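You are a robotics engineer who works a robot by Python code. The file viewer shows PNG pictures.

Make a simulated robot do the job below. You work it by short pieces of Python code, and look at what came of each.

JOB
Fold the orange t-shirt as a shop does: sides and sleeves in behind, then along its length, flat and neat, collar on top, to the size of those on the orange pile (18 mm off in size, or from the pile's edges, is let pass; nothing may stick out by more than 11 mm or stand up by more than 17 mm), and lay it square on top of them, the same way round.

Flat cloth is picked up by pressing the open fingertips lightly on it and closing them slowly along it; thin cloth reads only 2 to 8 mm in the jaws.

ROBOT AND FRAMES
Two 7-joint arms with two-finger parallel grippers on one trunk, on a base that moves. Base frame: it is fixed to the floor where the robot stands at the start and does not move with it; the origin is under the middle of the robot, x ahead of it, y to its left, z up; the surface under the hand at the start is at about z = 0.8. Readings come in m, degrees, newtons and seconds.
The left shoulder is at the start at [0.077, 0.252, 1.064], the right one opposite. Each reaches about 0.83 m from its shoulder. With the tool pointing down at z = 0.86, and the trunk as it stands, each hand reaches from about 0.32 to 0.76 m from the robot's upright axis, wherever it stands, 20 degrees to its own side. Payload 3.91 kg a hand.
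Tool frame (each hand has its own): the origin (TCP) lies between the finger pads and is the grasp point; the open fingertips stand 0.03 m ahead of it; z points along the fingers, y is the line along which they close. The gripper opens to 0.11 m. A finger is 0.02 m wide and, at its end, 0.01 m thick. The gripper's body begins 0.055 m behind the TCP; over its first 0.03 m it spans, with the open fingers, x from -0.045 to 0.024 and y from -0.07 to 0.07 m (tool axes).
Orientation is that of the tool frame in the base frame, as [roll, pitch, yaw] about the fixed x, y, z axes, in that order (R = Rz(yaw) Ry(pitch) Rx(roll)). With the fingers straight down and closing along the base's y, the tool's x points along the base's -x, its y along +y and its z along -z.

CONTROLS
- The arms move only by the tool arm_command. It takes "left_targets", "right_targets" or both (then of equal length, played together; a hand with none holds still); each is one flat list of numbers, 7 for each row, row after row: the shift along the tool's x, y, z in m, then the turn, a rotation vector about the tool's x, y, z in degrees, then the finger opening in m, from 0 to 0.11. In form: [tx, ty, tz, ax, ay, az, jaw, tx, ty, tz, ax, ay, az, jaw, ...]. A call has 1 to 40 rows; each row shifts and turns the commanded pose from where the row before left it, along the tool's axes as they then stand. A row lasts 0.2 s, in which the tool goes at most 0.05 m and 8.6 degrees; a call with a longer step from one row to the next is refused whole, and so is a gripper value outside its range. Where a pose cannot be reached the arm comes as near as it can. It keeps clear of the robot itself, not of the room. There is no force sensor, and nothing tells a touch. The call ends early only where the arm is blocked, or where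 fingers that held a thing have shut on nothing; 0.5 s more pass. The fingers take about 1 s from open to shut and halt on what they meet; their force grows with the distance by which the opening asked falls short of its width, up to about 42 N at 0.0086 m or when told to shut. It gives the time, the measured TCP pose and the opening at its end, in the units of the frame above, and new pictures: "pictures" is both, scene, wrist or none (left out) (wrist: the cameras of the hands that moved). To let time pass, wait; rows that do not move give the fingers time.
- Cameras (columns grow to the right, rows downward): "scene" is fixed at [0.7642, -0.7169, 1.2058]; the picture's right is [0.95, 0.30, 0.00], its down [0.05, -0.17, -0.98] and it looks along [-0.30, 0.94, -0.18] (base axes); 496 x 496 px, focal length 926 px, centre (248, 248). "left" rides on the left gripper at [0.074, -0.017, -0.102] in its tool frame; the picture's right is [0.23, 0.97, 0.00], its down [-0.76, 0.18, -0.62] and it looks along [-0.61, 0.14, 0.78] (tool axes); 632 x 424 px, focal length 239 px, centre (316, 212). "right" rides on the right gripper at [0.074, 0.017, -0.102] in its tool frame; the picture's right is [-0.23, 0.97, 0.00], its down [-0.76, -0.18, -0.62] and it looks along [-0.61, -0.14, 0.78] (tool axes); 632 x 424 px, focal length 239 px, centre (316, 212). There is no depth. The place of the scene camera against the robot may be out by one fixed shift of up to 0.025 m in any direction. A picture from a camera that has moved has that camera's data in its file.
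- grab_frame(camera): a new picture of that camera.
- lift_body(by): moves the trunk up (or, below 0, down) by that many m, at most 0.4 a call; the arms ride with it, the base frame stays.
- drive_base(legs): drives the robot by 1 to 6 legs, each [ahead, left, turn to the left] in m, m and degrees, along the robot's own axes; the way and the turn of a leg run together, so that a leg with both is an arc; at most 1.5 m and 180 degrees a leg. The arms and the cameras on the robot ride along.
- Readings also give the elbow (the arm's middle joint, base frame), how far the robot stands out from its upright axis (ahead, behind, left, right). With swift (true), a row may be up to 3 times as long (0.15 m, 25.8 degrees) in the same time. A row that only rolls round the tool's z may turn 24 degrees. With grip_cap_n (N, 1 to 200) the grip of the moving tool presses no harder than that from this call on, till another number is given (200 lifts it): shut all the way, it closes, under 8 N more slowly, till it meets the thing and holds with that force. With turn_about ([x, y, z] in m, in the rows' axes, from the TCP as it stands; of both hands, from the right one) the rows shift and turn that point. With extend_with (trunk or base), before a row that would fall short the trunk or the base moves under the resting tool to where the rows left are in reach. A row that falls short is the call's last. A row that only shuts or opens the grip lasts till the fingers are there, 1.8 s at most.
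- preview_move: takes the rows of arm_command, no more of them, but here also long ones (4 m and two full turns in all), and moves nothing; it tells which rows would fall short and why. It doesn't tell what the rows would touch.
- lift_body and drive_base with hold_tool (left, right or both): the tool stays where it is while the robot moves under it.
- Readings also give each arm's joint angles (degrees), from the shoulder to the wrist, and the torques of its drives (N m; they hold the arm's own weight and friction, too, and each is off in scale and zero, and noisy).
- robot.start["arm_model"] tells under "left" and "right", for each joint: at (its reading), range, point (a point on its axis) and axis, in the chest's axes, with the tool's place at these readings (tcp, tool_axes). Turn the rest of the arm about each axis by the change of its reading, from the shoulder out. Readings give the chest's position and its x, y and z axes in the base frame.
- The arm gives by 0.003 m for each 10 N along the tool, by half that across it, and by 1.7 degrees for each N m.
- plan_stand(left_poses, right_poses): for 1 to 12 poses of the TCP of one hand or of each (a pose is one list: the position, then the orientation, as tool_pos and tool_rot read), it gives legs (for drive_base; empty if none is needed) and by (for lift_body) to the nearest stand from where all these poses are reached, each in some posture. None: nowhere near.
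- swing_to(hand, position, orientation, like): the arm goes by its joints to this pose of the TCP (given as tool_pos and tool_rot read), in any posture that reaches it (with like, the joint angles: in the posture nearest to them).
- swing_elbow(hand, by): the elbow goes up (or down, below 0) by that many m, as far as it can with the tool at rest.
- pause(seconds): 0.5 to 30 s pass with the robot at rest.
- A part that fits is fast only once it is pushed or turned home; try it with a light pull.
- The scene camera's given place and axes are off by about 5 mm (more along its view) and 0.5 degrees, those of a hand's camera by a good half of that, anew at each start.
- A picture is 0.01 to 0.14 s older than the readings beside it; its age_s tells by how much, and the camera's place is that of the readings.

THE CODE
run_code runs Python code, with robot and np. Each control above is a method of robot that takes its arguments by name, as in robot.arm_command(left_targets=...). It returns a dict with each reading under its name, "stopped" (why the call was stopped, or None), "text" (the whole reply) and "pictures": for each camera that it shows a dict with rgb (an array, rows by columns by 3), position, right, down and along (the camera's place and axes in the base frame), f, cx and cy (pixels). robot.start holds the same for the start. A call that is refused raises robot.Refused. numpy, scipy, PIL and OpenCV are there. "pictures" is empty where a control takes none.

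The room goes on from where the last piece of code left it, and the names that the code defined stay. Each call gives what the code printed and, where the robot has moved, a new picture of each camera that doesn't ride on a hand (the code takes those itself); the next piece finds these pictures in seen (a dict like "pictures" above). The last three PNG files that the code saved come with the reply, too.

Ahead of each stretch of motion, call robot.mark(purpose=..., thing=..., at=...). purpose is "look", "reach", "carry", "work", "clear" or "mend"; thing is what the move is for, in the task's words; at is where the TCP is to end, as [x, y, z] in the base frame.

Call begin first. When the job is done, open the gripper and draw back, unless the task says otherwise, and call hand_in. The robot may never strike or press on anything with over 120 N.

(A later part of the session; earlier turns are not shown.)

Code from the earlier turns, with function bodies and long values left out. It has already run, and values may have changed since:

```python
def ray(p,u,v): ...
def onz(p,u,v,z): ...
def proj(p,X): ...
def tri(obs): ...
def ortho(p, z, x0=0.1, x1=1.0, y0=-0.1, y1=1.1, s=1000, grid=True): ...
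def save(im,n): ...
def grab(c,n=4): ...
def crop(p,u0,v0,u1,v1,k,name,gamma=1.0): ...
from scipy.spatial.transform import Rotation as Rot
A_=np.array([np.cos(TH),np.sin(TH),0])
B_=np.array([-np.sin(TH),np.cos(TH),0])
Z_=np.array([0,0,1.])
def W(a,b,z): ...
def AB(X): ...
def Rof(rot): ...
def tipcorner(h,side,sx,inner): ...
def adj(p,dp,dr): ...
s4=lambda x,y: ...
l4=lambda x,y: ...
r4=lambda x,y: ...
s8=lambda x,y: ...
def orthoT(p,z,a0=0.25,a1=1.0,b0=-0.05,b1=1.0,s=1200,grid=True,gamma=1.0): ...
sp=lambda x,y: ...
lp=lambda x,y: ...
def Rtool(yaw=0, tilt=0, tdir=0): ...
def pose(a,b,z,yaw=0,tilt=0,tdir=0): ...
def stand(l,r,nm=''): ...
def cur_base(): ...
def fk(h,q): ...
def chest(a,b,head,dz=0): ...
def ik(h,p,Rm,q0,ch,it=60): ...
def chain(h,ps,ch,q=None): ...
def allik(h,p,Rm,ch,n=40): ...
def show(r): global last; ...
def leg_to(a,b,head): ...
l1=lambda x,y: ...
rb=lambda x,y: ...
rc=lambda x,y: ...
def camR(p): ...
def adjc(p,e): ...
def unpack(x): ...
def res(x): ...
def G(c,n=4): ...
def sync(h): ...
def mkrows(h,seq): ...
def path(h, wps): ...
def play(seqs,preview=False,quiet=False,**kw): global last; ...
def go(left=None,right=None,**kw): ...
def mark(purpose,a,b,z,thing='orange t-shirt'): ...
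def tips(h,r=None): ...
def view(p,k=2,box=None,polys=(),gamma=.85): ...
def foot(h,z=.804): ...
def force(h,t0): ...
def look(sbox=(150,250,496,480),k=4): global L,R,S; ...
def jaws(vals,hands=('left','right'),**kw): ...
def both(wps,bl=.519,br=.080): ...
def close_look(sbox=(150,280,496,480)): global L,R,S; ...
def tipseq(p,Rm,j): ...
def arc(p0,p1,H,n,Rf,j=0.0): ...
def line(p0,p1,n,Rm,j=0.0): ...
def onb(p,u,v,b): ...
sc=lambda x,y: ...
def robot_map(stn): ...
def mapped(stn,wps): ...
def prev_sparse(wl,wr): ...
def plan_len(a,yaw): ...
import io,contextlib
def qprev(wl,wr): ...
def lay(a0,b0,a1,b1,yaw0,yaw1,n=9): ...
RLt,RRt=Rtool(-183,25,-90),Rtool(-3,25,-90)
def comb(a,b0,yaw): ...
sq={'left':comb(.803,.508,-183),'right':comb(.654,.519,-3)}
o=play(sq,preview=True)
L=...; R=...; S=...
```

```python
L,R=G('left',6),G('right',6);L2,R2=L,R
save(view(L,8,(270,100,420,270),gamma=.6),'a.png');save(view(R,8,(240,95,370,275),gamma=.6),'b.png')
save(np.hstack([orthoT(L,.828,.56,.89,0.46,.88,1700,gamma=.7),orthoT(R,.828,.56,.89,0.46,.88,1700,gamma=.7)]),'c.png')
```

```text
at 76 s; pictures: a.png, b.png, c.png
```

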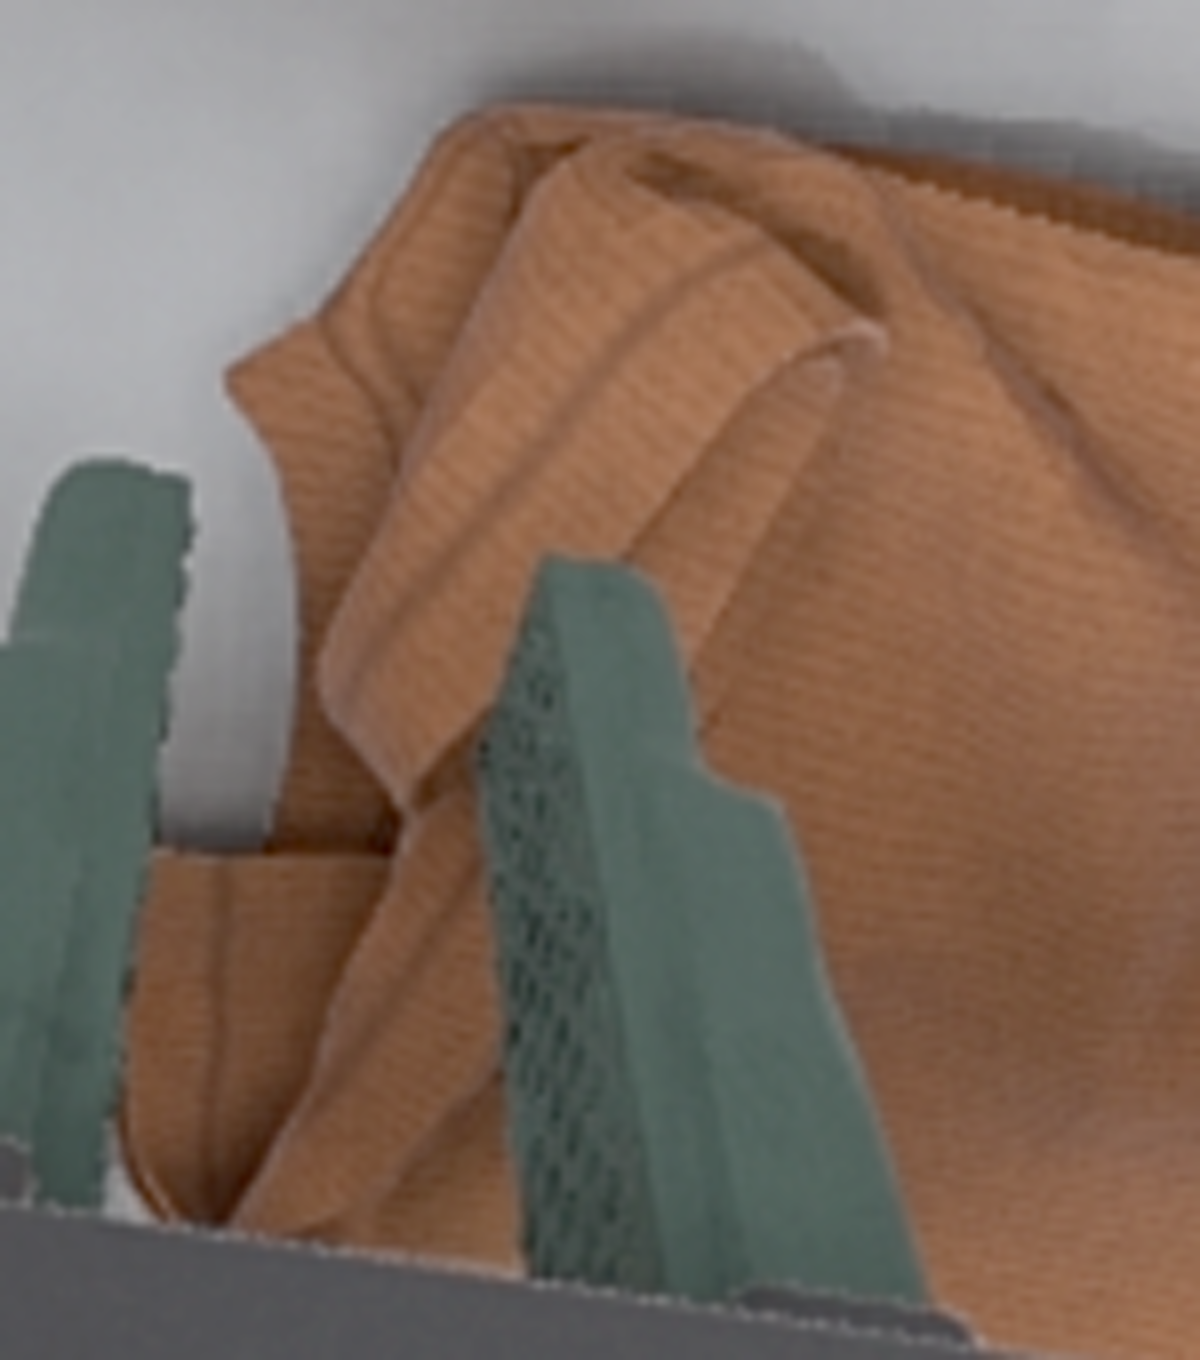

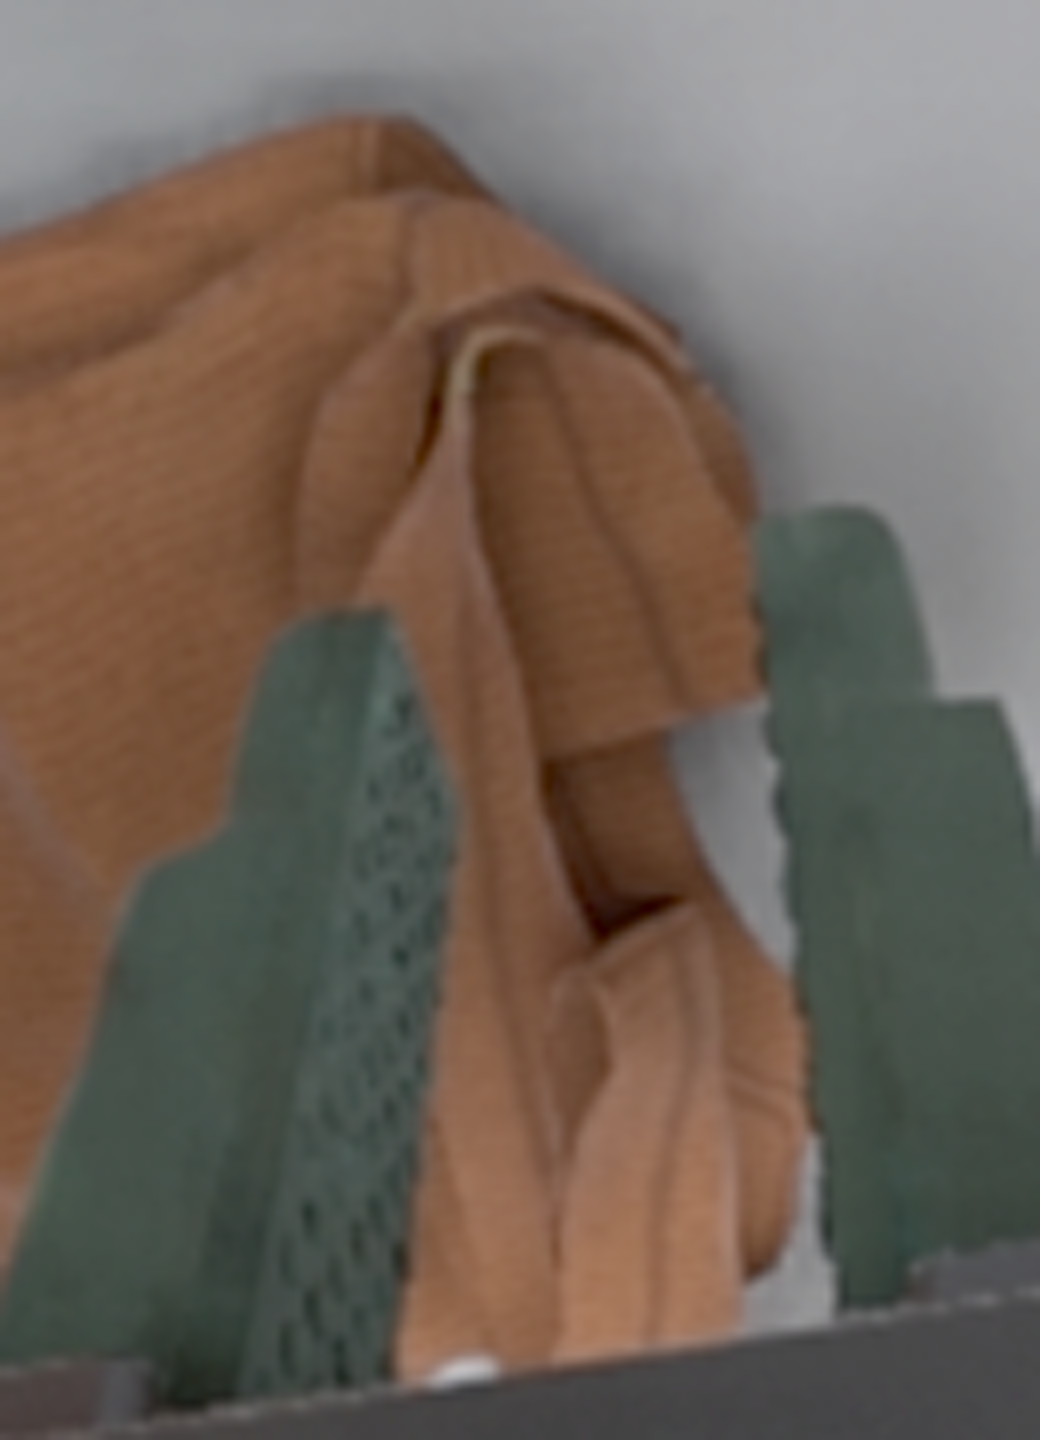

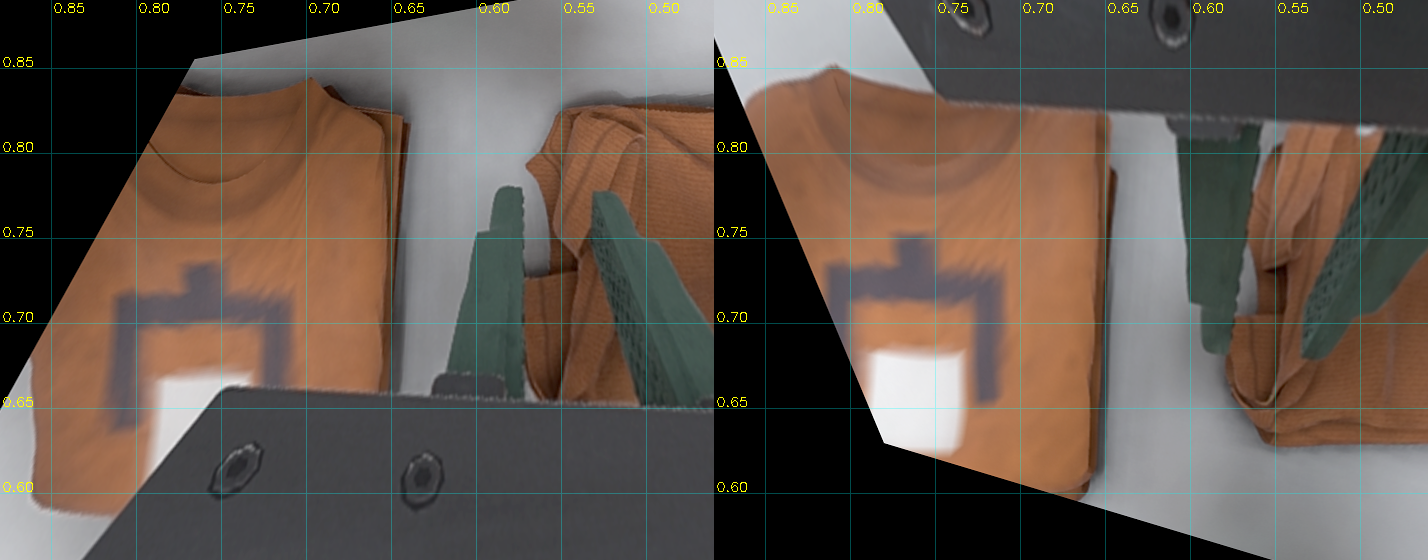

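```python
la=lambda x,y:(270+x/8,100+y/8); ra=lambda x,y:(240+x/8,95+y/8); sa=lambda x,y:(290+x/6,270+y/6)
for n,obs in[('far flap inner corner',[(L,*la(408,805)),(R,*ra(578,965))]),('far flap crease inner',[(L,*la(330,700)),(R,*ra(695,905))]),
 ('far lip corner',[(L,*la(883,338)),(S,*sa(912,316))]),('near top',[(R,*ra(480,335)),(S,*sa(345,296))]),('near outer top',[(R,*ra(540,292)),(S,*sa(300,292))]),
 ('near flap stitch',[(L,*la(228,855)),(R,*ra(688,712))]),('near shoulder',[(R,*ra(395,118)),(S,*sa(232,390))]),
 ('fold far',[(L,1092/2,315/2),(S,*sa(1112,505))]),('fold near',[(R,181/2,370/2),(S,*sa(352,490))])]:
    X,e=tri(obs);print(n,np.round(AB(X),3),e)
for xy in[(770,385),(700,480),(630,560),(760,540),(695,660),(500,1070),(380,1200)]: print(xy,np.round(AB(onz(L,*la(*xy),.826)),3))
for xy in[(310,420),(295,540),(420,470),(430,1120),(490,1340)]: print('R',xy,np.round(AB(onz(R,*ra(*xy),.826)),3))
save(view(S,10,(325,310,455,350),gamma=.6),'a.png')
```

```text
far flap inner corner [0.738 0.54  0.827] [array([0.1, 0.1]), array([ 0.1, -0.1])]
far flap crease inner [0.744 0.553 0.813] [array([-1.7, -0.4]), array([-1.6,  0.4])]
far lip corner [0.813 0.504 0.837] [array([ 0., -0.]), array([-0.,  0.])]
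near top [0.659 0.555 0.829] [array([2.1, 8.6]), array([-4.1,  1.4])]
near outer top [0.652 0.563 0.83 ] [array([0.8, 3.6]), array([-1.6,  0.6])]
near flap stitch [0.714 0.561 0.811] [array([-0.5, -0.1]), array([-0.6,  0.1])]
near shoulder [0.634 0.551 0.806] [array([0.1, 0.3]), array([-0.1,  0.1])]
fold far [0.824 0.349 0.83 ] [array([ 1.1, -0.9]), array([-0.7,  0. ])]
fold near [0.639 0.352 0.834] [array([0.9, 1.6]), array([-1. ,  0.4])]
(770, 385) [0.801 0.511 0.826]
(700, 480) [0.789 0.515 0.826]
(630, 560) [0.777 0.521 0.826]
(760, 540) [0.783 0.506 0.826]
(695, 660) [0.765 0.509 0.826]
(500, 1070) [0.693 0.517 0.826]
(380, 1200) [0.663 0.529 0.826]
R (310, 420) [0.656 0.534 0.826]
R (295, 540) [0.669 0.527 0.826]
R (420, 470) [0.665 0.544 0.826]
R (430, 1120) [0.76  0.51  0.826]
R (490, 1340) [0.809 0.502 0.826]
at 76 s; pictures: a.png
```

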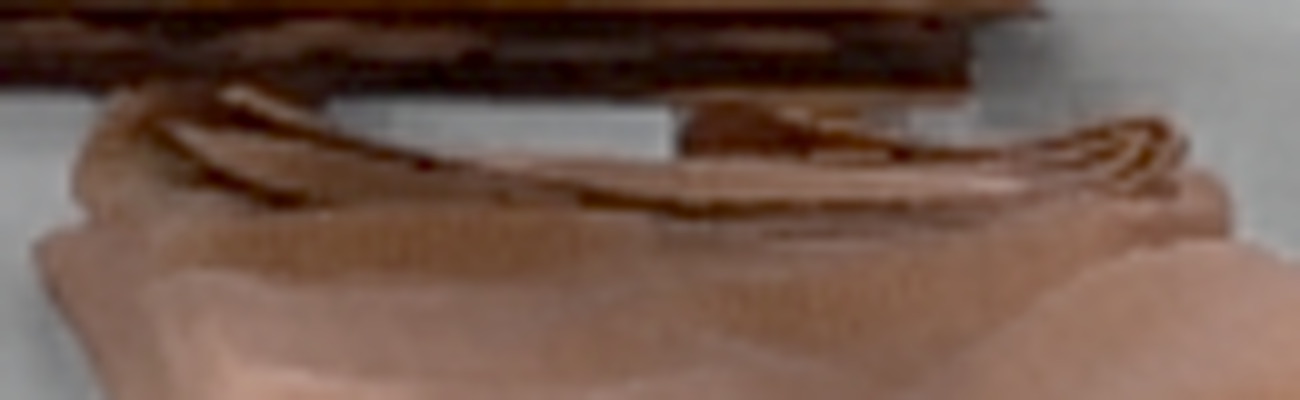

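```python
def hook(a,yaw,pts,gap=.05,tl=28):
    Rm=Rtool(yaw,tl,90);y=Rm[:,1]*np.sign(Rm[:,1]@B_)
    return [(W(a,b,z)+y*gap/2-0.03*Rm[:,2],Rm,gap) for b,z in pts]
hl=hook(.805,-183,[(.487,.852),(.489,.838),(.491,.829),(.503,.828),(.515,.832),(.528,.838),(.543,.841),(.558,.839),(.573,.834),(.586,.829),(.588,.845),(.575,.875)])
hr=hook(.672,-3,[(.508,.848),(.510,.833),(.512,.823),(.522,.822),(.532,.823),(.542,.826),(.553,.828),(.565,.828),(.578,.826),(.590,.825),(.592,.843),(.580,.875)])
sq={}
for h,s in(('left',hl),('right',hr)):
    sq[h]=path(h,[(4,*AB(s[0][0]),s[0][1],s[0][2])])+s[1:]
o=play(sq,preview=True)
if 'every row' in o['text']:
    mark('mend',*AB(hl[-3][0]),'hem of the orange t-shirt')
    r=play(sq)
    S,L,R=G('scene',2),G('left',2),G('right',2)
    save(view(S,6,(290,270,496,420)),'a.png');save(view(L,2),'b.png');save(view(R,2),'c.png')
```

```text
left_targets 15 max step 0.033 7.0
right_targets 15 max step 0.034 7.0
every row is in reach
t 79.4 stopped None
left [0.8061 0.5837 0.9126] [-152.1, 1.5, 17.4] gap 0.0495 q [136.9, 15.8, -109.3, 80.8, 95.6, -103.3, -117.3] tq [20.45, 0.99, 7.04, -1.59, -0.15, -0.53, -0.01] el [0.66 0.76 1.14]
right [0.6737 0.5882 0.913 ] [152.1, -1.6, -162.7] gap 0.0498 q [115.0, 3.8, -79.4, 95.4, -93.9, 72.8, -91.6] tq [16.67, -1.01, 9.26, 1.66, 0.02, -0.07, 0.07] el [0.62 0.2  1.03]
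base [0.234 0.482] -5.2 chest [0.294 0.474 1.074] [0.67, 0.31, 0.39, 0.32]
left meas-cmd mm [-0.3  0.8 -0.6] rot [-0.1  0.1  0.1] gap 0.0495
right meas-cmd mm [ 0.4  0.2 -0.2] rot [-0.1  0.2 -0. ] gap 0.0498
at 79 s; pictures: scene, a.png, b.png, c.png
```

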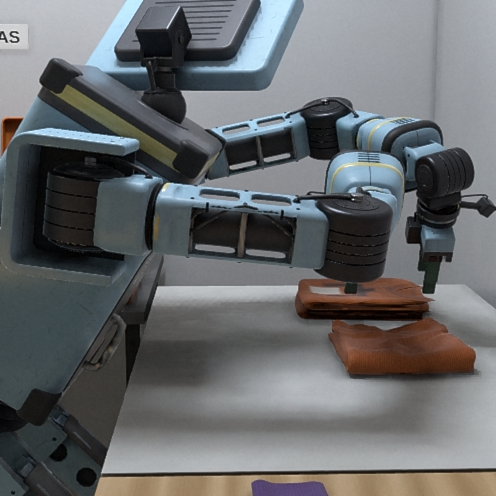

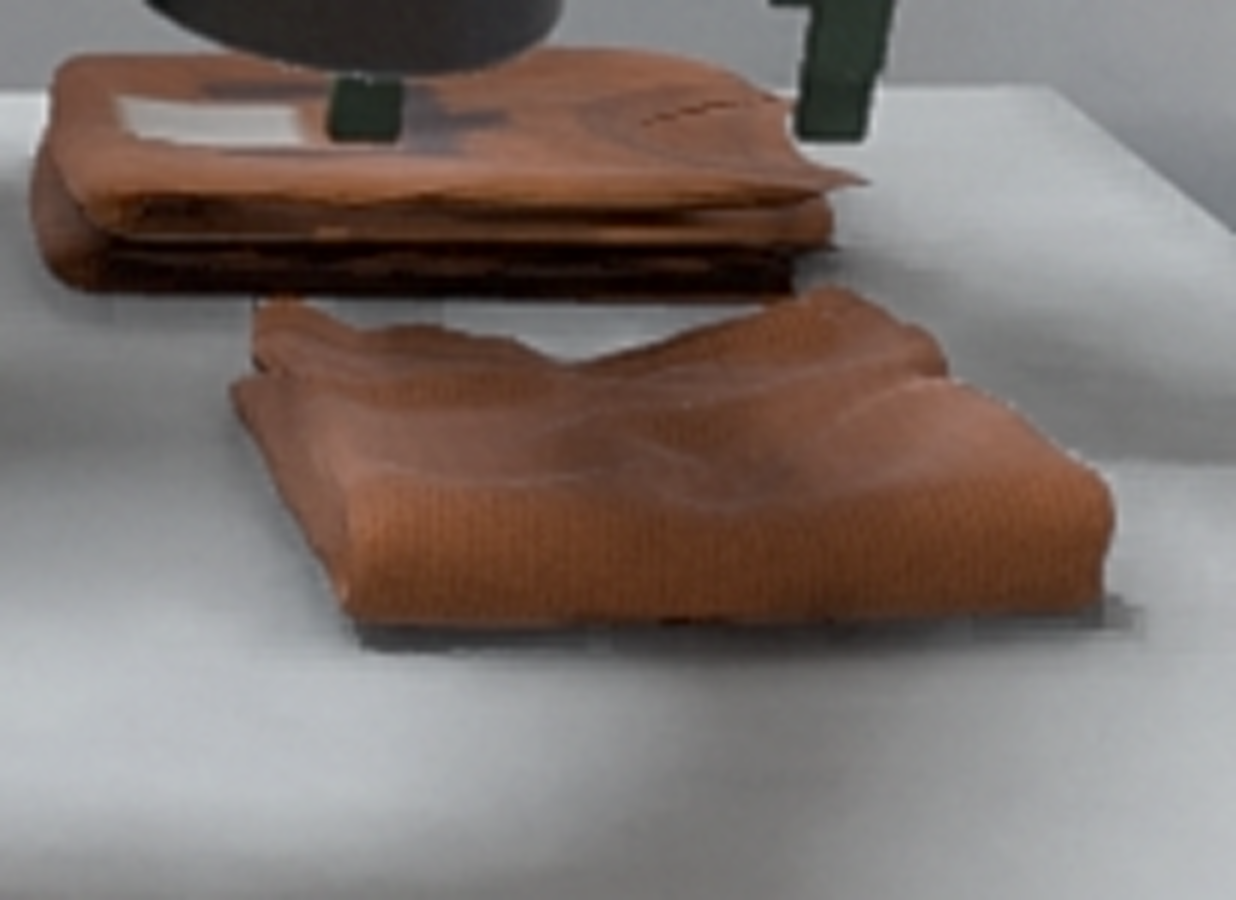

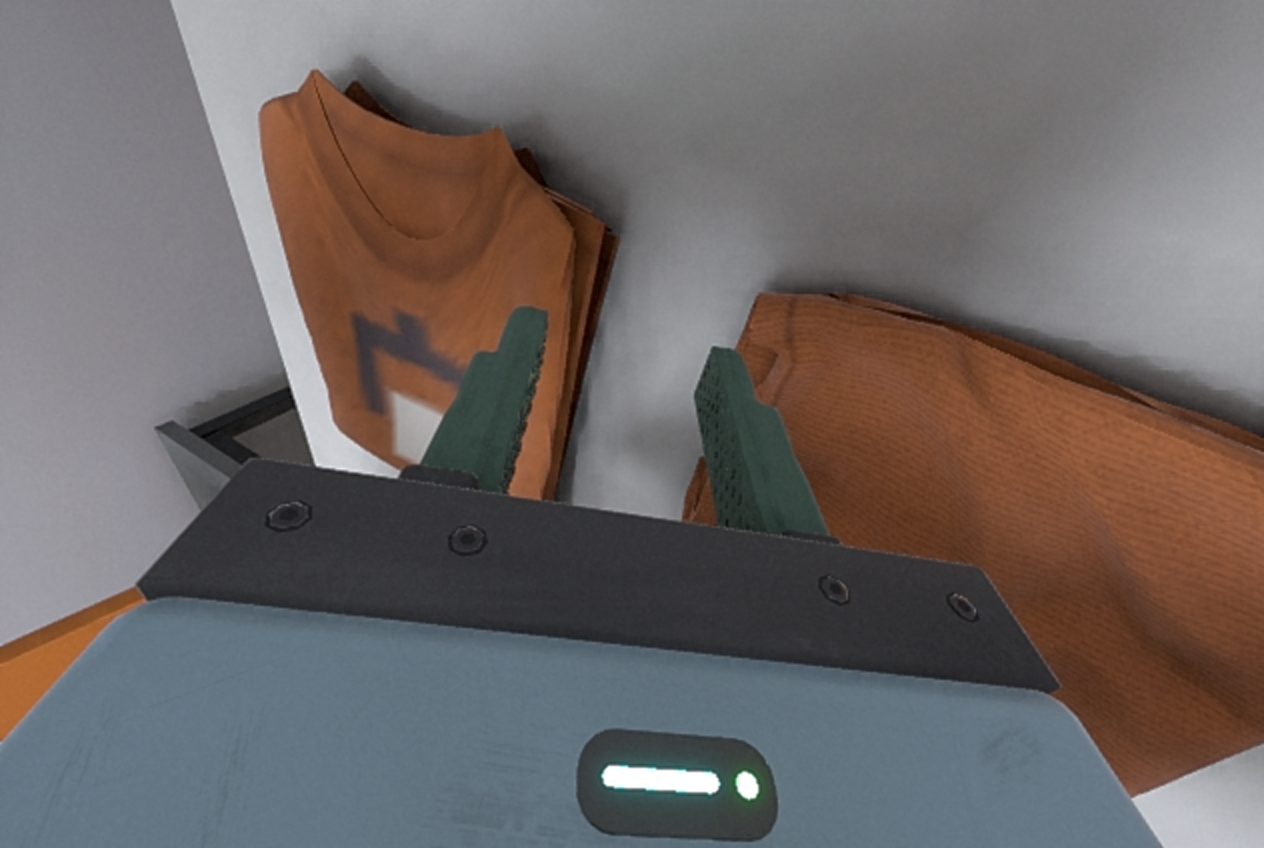

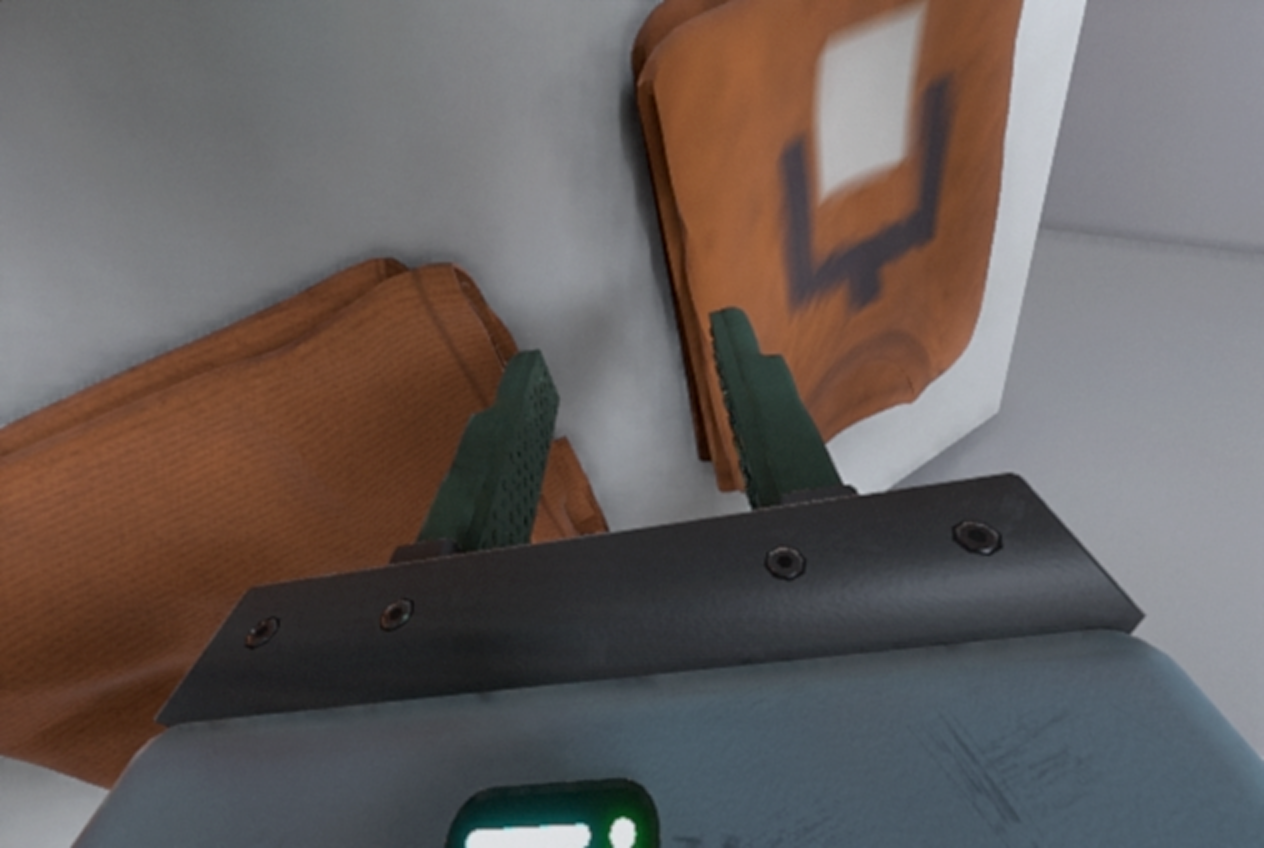

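```python
L3,R3=L,R
mark('reach',.655,.34,.84)
RL,RR=Rtool(-182),Rtool(-2)
w=[(6,.797,.45,.955,RL,.06)],[(6,.657,.455,.955,RR,.06)]
o=go(*w,preview=True)
if 'every row' in o['text']:
    r=go(*w)
    S,L,R=G('scene'),G('left'),G('right')
    save(view(S,6,(290,270,496,420),gamma=.7),'a.png')
    save(orthoT(L,.82,.58,.88,0.26,.64,3200,gamma=.7),'b.png');save(orthoT(R,.82,.58,.88,0.26,.64,3200,gamma=.7),'c.png')
```

```text
left_targets 6 max step 0.023 4.7
right_targets 6 max step 0.023 4.7
every row is in reach
t 81.0 stopped None
left [0.7971 0.4503 0.9547] [180.0, 0.0, 17.9] gap 0.0595 q [134.4, 10.6, -94.4, 74.9, 102.2, -91.1, -113.1] tq [20.08, 1.0, 7.19, -1.39, -0.08, 0.05, -0.11] el [0.66 0.73 1.13]
right [0.6577 0.455  0.9556] [179.8, -0.1, -162.1] gap 0.0597 q [127.4, 12.0, -81.6, 103.3, -82.6, 97.9, -90.7] tq [16.84, -0.54, 8.47, -0.52, -0.04, 0.38, 0.09] el [0.61 0.15 1.1 ]
base [0.234 0.483] -5.2 chest [0.294 0.474 1.074] [0.66, 0.31, 0.35, 0.35]
left meas-cmd mm [ 0.1  0.3 -0.3] rot [-0.  -0.  -0.1] gap 0.0595
right meas-cmd mm [ 0.7 -0.   0.6] rot [ 0.2  0.2 -0.1] gap 0.0597
at 81 s; pictures: scene, a.png, b.png, c.png
```

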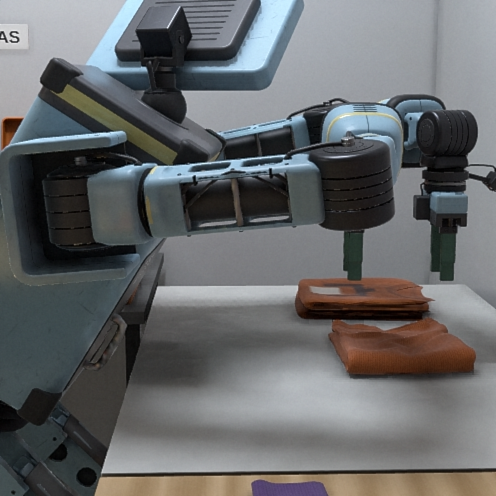

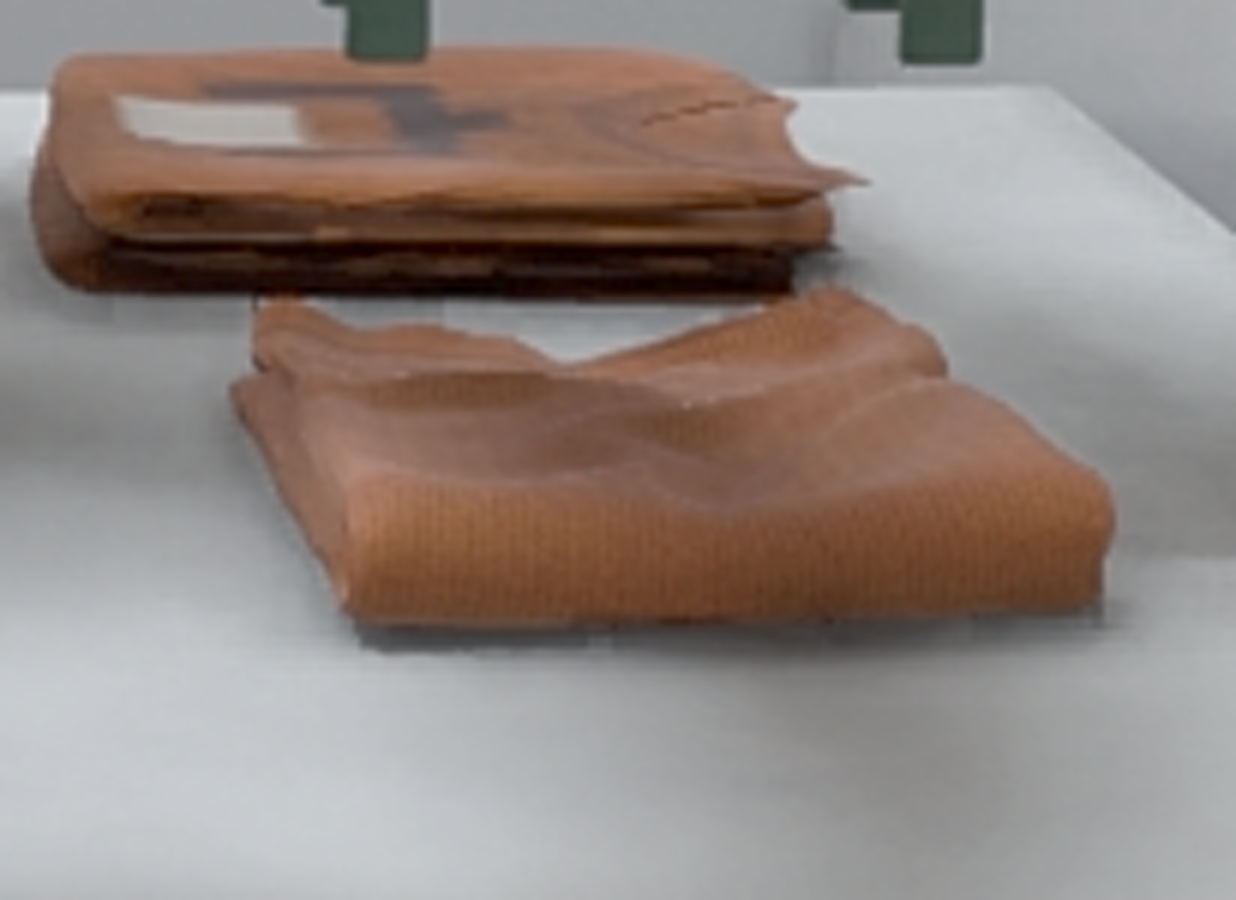

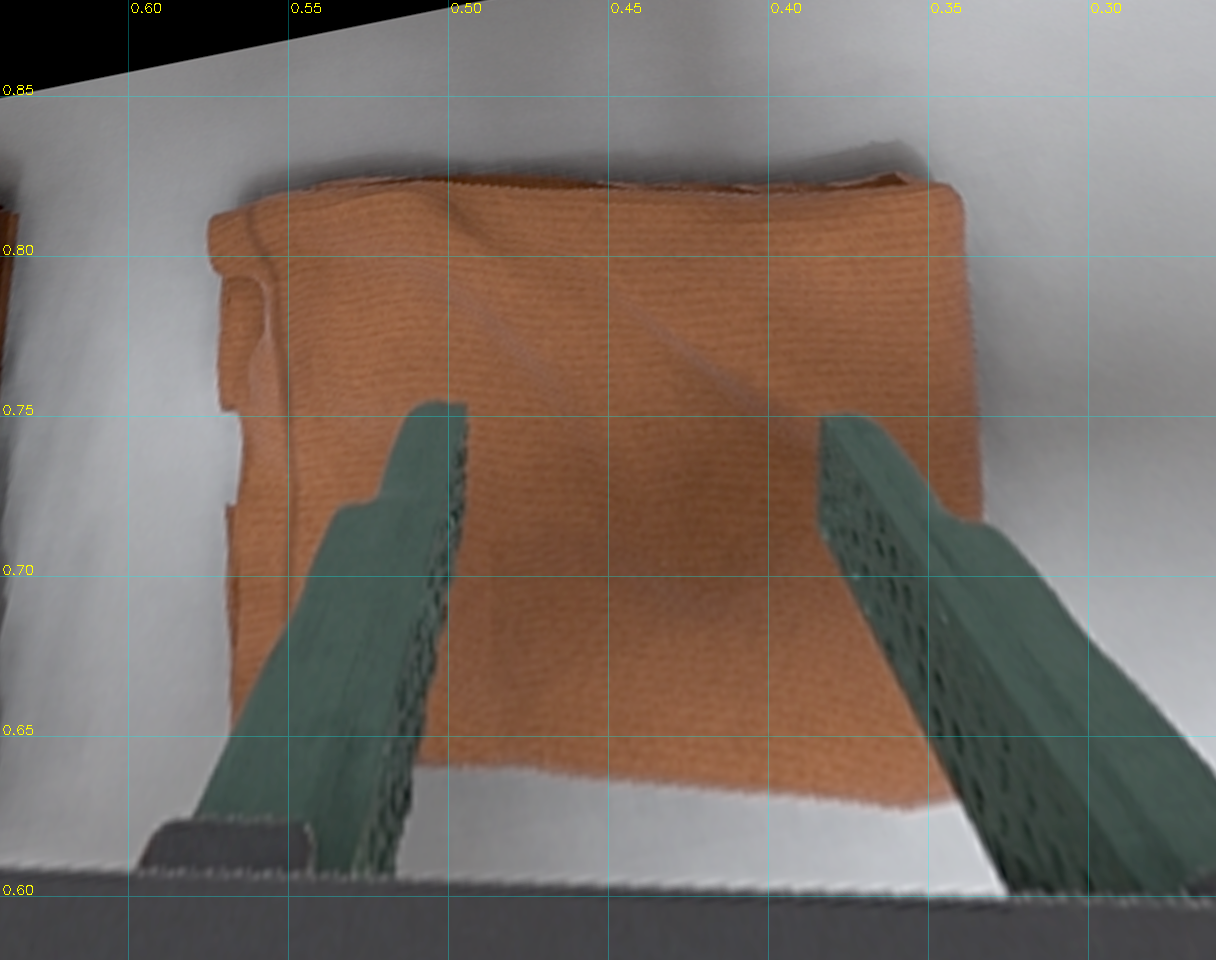

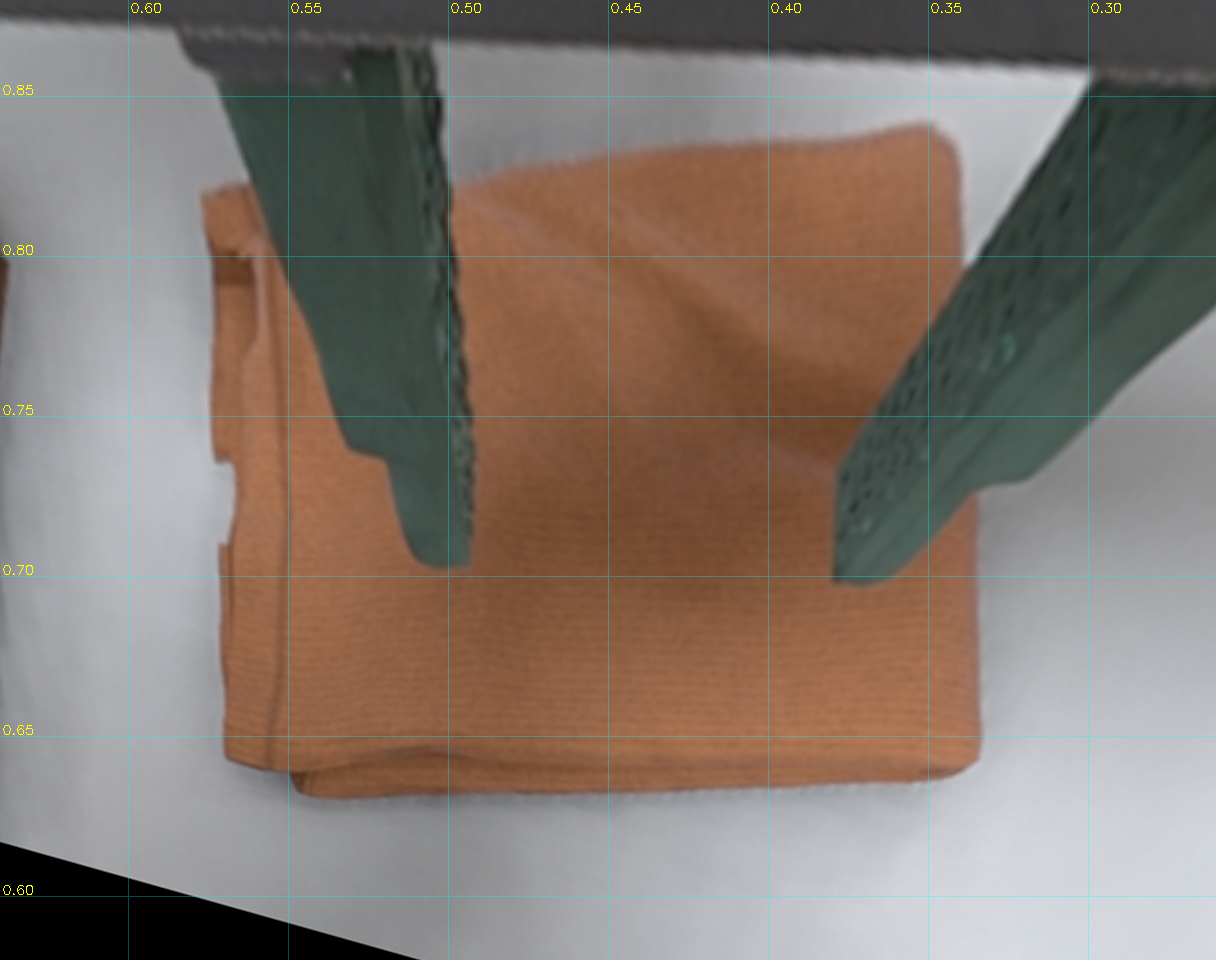

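```python
def innerpose(a,b,z,yaw,gap,tl):
    # TCP such that the +b finger's inner tip edge is at (a,b,z)
    Rm=Rtool(yaw,tl,90);y=Rm[:,1]*np.sign(Rm[:,1]@B_)
    return (W(a,b,z)-y*gap/2-0.03*Rm[:,2],Rm,gap)
GP={'left':(.801,.365,-180),'right':(.659,.360,0)}
sq={}
for h,(a,b,yaw) in GP.items():
    p,Rm,g=innerpose(a,b-.002,.85,yaw,.044,8)
    sq[h]=path(h,[(6,*AB(p),Rm,g)])+[innerpose(a,b,z,yaw,.044,8) for z in(.838,.826,.817,.8105)]
o=play(sq,preview=True)
if 'every row' in o['text']:
    r=play(sq)
    S,L,R=G('scene'),G('left'),G('right')
    save(view(S,7,(310,290,496,400),gamma=.7),'a.png');save(view(L,4,(170,60,470,270),gamma=.7),'b.png');save(view(R,4,(170,60,470,270),gamma=.7),'c.png')
```

```text
left_targets 10 max step 0.023 1.4
right_targets 10 max step 0.024 1.4
left hand would fall short: row 6 (row 6: the arm would meet the robot's body; short by 0.019 m and 1.0 degrees; no clear posture reaches the last pose from here; it does with the base 0.0 m ahead and -0.1 to the left; it does with the tool turned by [-28.0, -10.0, 0.0] degrees about the base axes; with extend_with the robot looks for a place from which the rows are in reach)
at 81 s; pictures: scene
```

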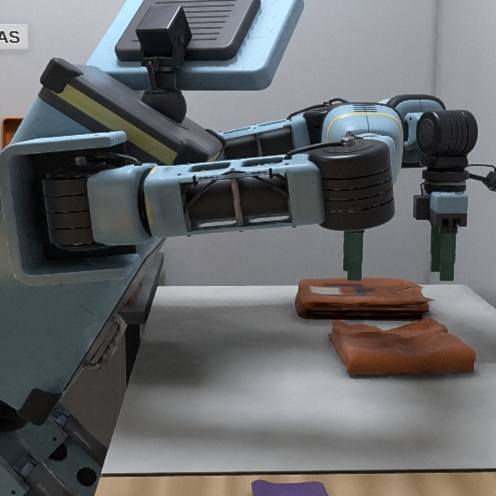

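```python
def innerpose(a,b,z,yaw,gap,tl,pitch=0):
    Rm=Rot.from_rotvec(np.cross(-Z_,A_)*np.radians(pitch)).as_matrix()@Rtool(yaw,tl,90);y=Rm[:,1]*np.sign(Rm[:,1]@B_)
    return (W(a,b,z)-y*gap/2-0.03*Rm[:,2],Rm,gap)
def approach(GP):
    sq={}
    for h,(a,b,yaw,tl,pt) in GP.items():
        p,Rm,g=innerpose(a,b,.85,yaw,.042,tl,pt)
        sq[h]=path(h,[(6,*AB(p),Rm,g)])+[innerpose(a,b,z,yaw,.042,tl,pt) for z in(.838,.826,.817,.8105)]
    return sq
for aa,tl,pt in[(.80,8,4),(.80,6,3),(.80,4,0),(.798,6,0),(.80,7,6),(.80,2,0)]:
    GP={'left':(aa,.365,-180,tl,pt),'right':(.659,.360,0,8,0)}
    with contextlib.redirect_stdout(io.StringIO()): o=play(approach(GP),preview=True)
    print(aa,tl,pt,o['text'][:140])
```

```text
0.8 8 4 every row is in reach
0.8 6 3 every row is in reach
0.8 4 0 every row is in reach
0.798 6 0 every row is in reach
0.8 7 6 every row is in reach
0.8 2 0 every row is in reach
at 81 s; pictures: scene
```

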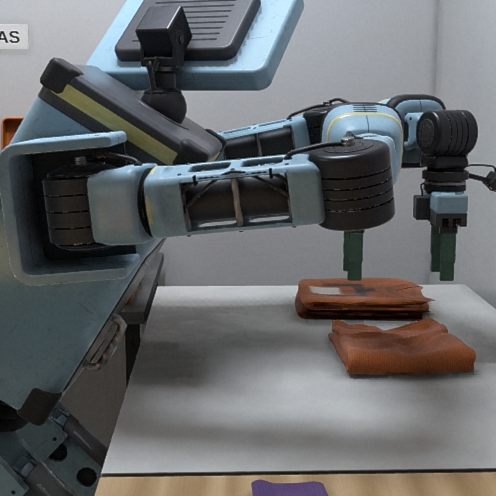

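```python
GP={'left':(.80,.365,-180,7,3),'right':(.659,.360,0,7,0)}
sq=approach(GP);o=play(sq,preview=True)
if 'every row' in o['text']:
    r=play(sq)
    S,L,R=G('scene'),G('left'),G('right')
    save(view(S,7,(310,290,496,400),gamma=.7),'a.png');save(view(L,4,(170,60,470,270),gamma=.7),'b.png');save(view(R,4,(170,60,470,270),gamma=.7),'c.png')
```

```text
left_targets 10 max step 0.022 1.3
right_targets 10 max step 0.024 1.2
every row is in reach
t 83.8 stopped None
left [0.7986 0.3416 0.8386] [-173.0, -2.8, 19.7] gap 0.0415 q [120.3, -14.3, -95.4, 46.4, 86.8, -90.4, -114.2] tq [18.53, 0.32, 4.44, 0.08, -0.08, 0.04, -0.02] el [0.64 0.59 1.05]
right [0.659  0.3359 0.8384] [173.1, 0.2, -160.0] gap 0.0418 q [113.4, 36.7, -86.7, 117.6, -95.6, 84.8, -104.4] tq [14.53, 0.24, 8.06, 1.55, -0.02, 0.28, 0.09] el [0.55 0.02 1.02]
base [0.234 0.483] -5.2 chest [0.293 0.474 1.075] [0.67, 0.31, 0.32, 0.49]
left meas-cmd mm [0.  1.1 0.9] rot [-0.1  0.2 -0.3] gap 0.0415
right meas-cmd mm [0.  0.4 0.7] rot [-0.  -0.2 -0. ] gap 0.0418
at 84 s; pictures: scene, a.png, b.png, c.png
```

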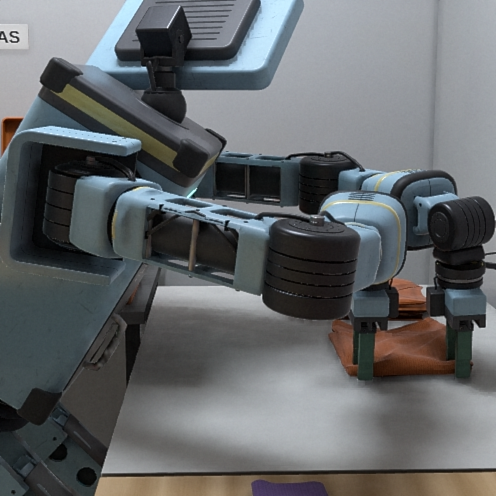

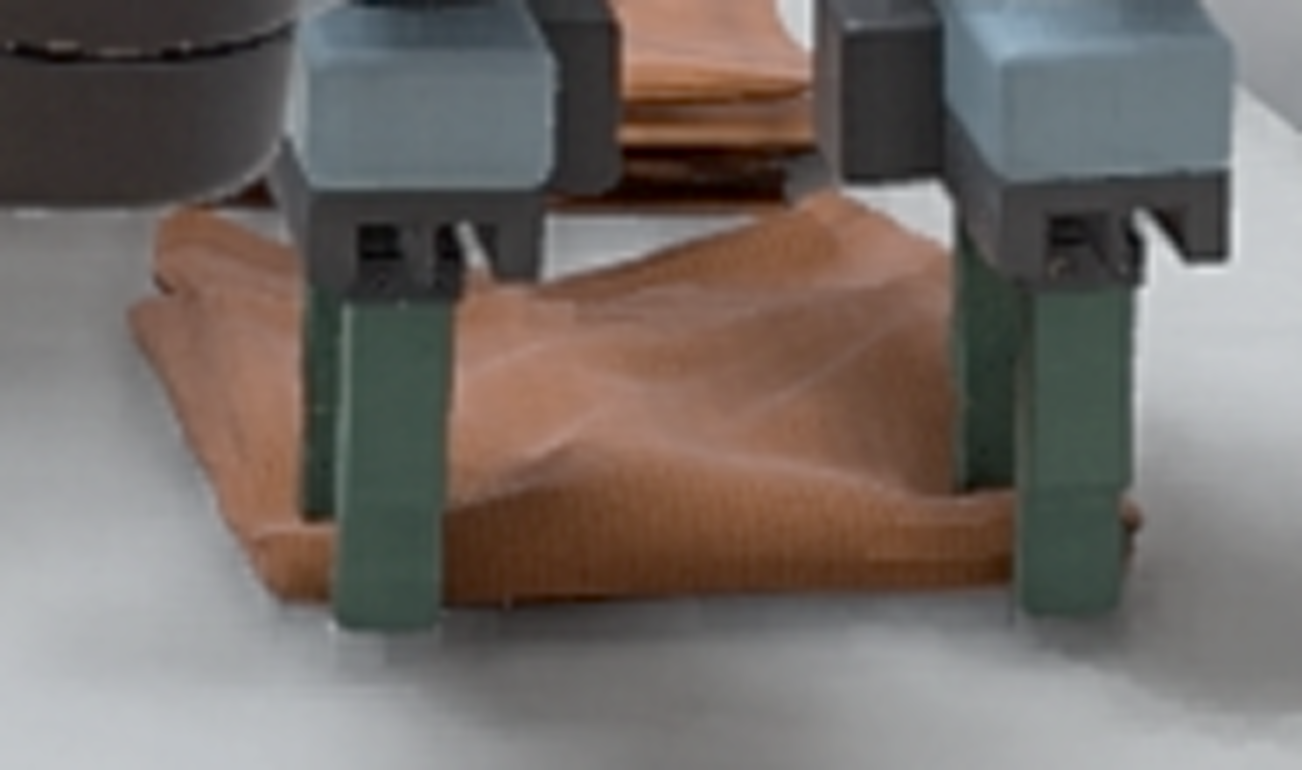

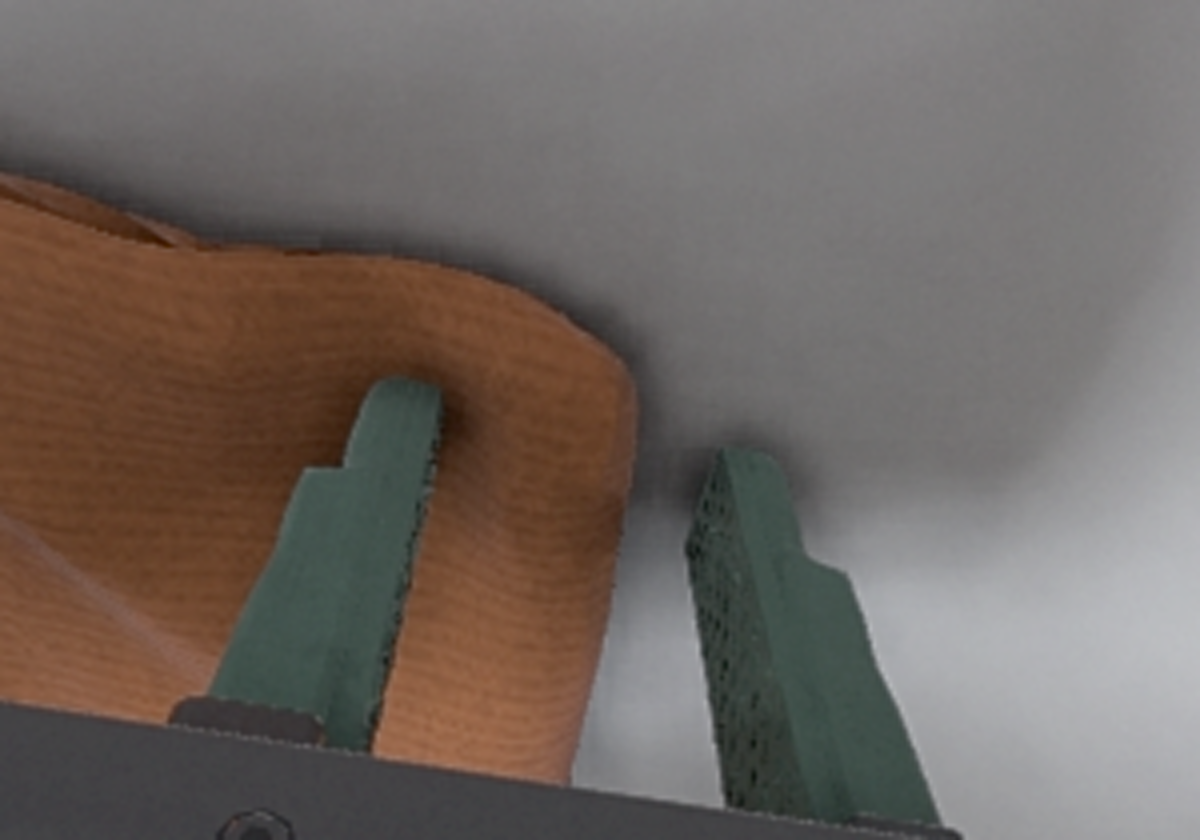

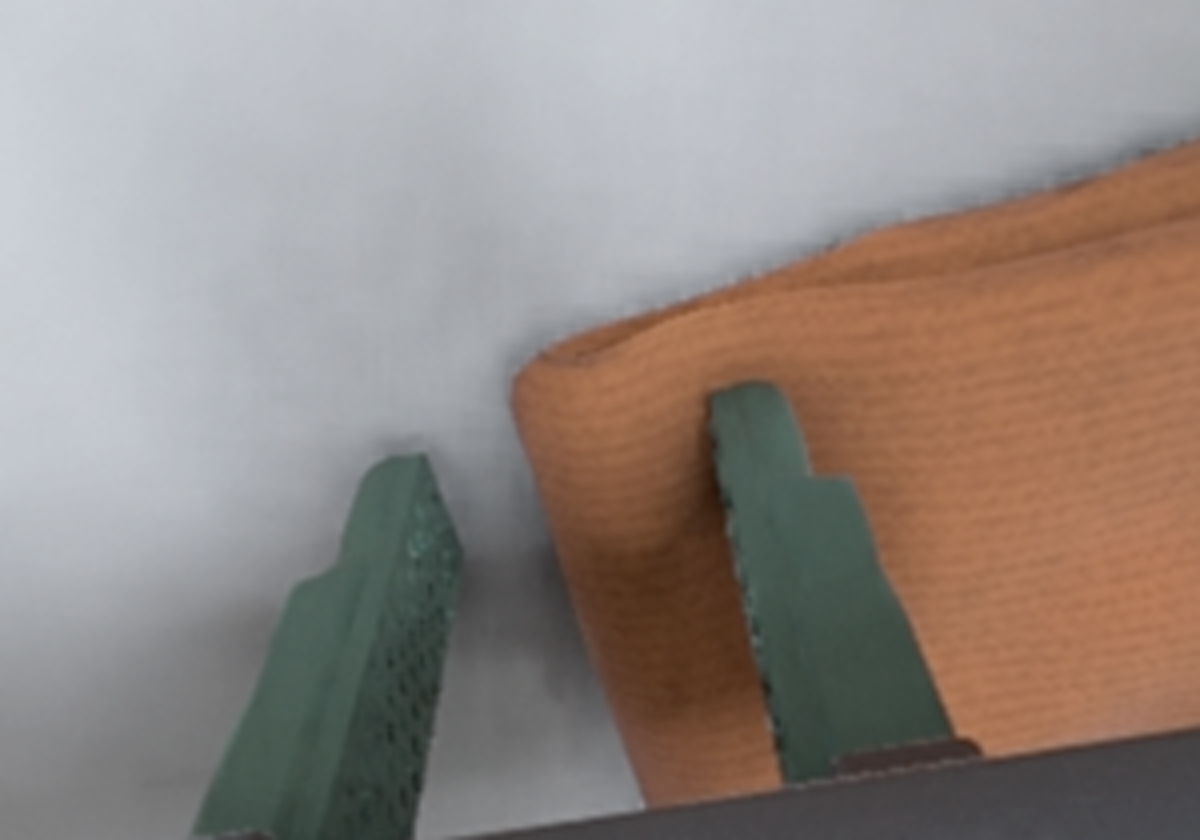

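```python
sq={}
for h,(a,b,yaw,tl,pt) in GP.items():
    s=[innerpose(a,b,.8105,yaw,g,tl+3*i/7,pt) for i,g in enumerate([.038,.034,.030,.026,.022,.018,.014],1)]
    p,Rm,_=innerpose(a,b,.811,yaw,.010,tl+3,pt);s+=[(p,Rm,0.0),(p,Rm,0.0)]
    sq[h]=s
o=play(sq,preview=True)
if 'every row' in o['text']:
    r=play(sq)
    S,L,R=G('scene'),G('left'),G('right')
    save(view(S,7,(310,290,496,400),gamma=.7),'a.png');save(view(L,4,(170,60,470,270),gamma=.7),'b.png');save(view(R,4,(170,60,470,270),gamma=.7),'c.png')
```

```text
left_targets 9 max step 0.002 0.4
right_targets 9 max step 0.002 0.4
every row is in reach
t 85.9 stopped None
left [0.798  0.3554 0.8403] [-169.8, -3.0, 20.1] gap 0.008 q [120.8, -13.4, -96.2, 48.1, 86.2, -92.9, -113.1] tq [18.88, 0.83, 4.86, -0.04, -0.17, -0.21, -0.07] el [0.64 0.59 1.05]
right [0.6595 0.3503 0.8419] [169.8, 0.1, -160.1] gap 0.0075 q [112.5, 36.0, -85.4, 117.3, -95.0, 82.7, -104.2] tq [13.51, -0.71, 6.7, 1.39, 0.08, 0.18, 0.06] el [0.56 0.03 1.02]
base [0.234 0.483] -5.2 chest [0.293 0.474 1.075] [0.67, 0.31, 0.32, 0.49]
left meas-cmd mm [-0.5  0.5  0.7] rot [0.2 0.1 0.1] gap 0.008
right meas-cmd mm [0.5 0.4 2.2] rot [ 0.2 -0.  -0.1] gap 0.0075
at 87 s; pictures: scene, a.png, b.png, c.png
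```

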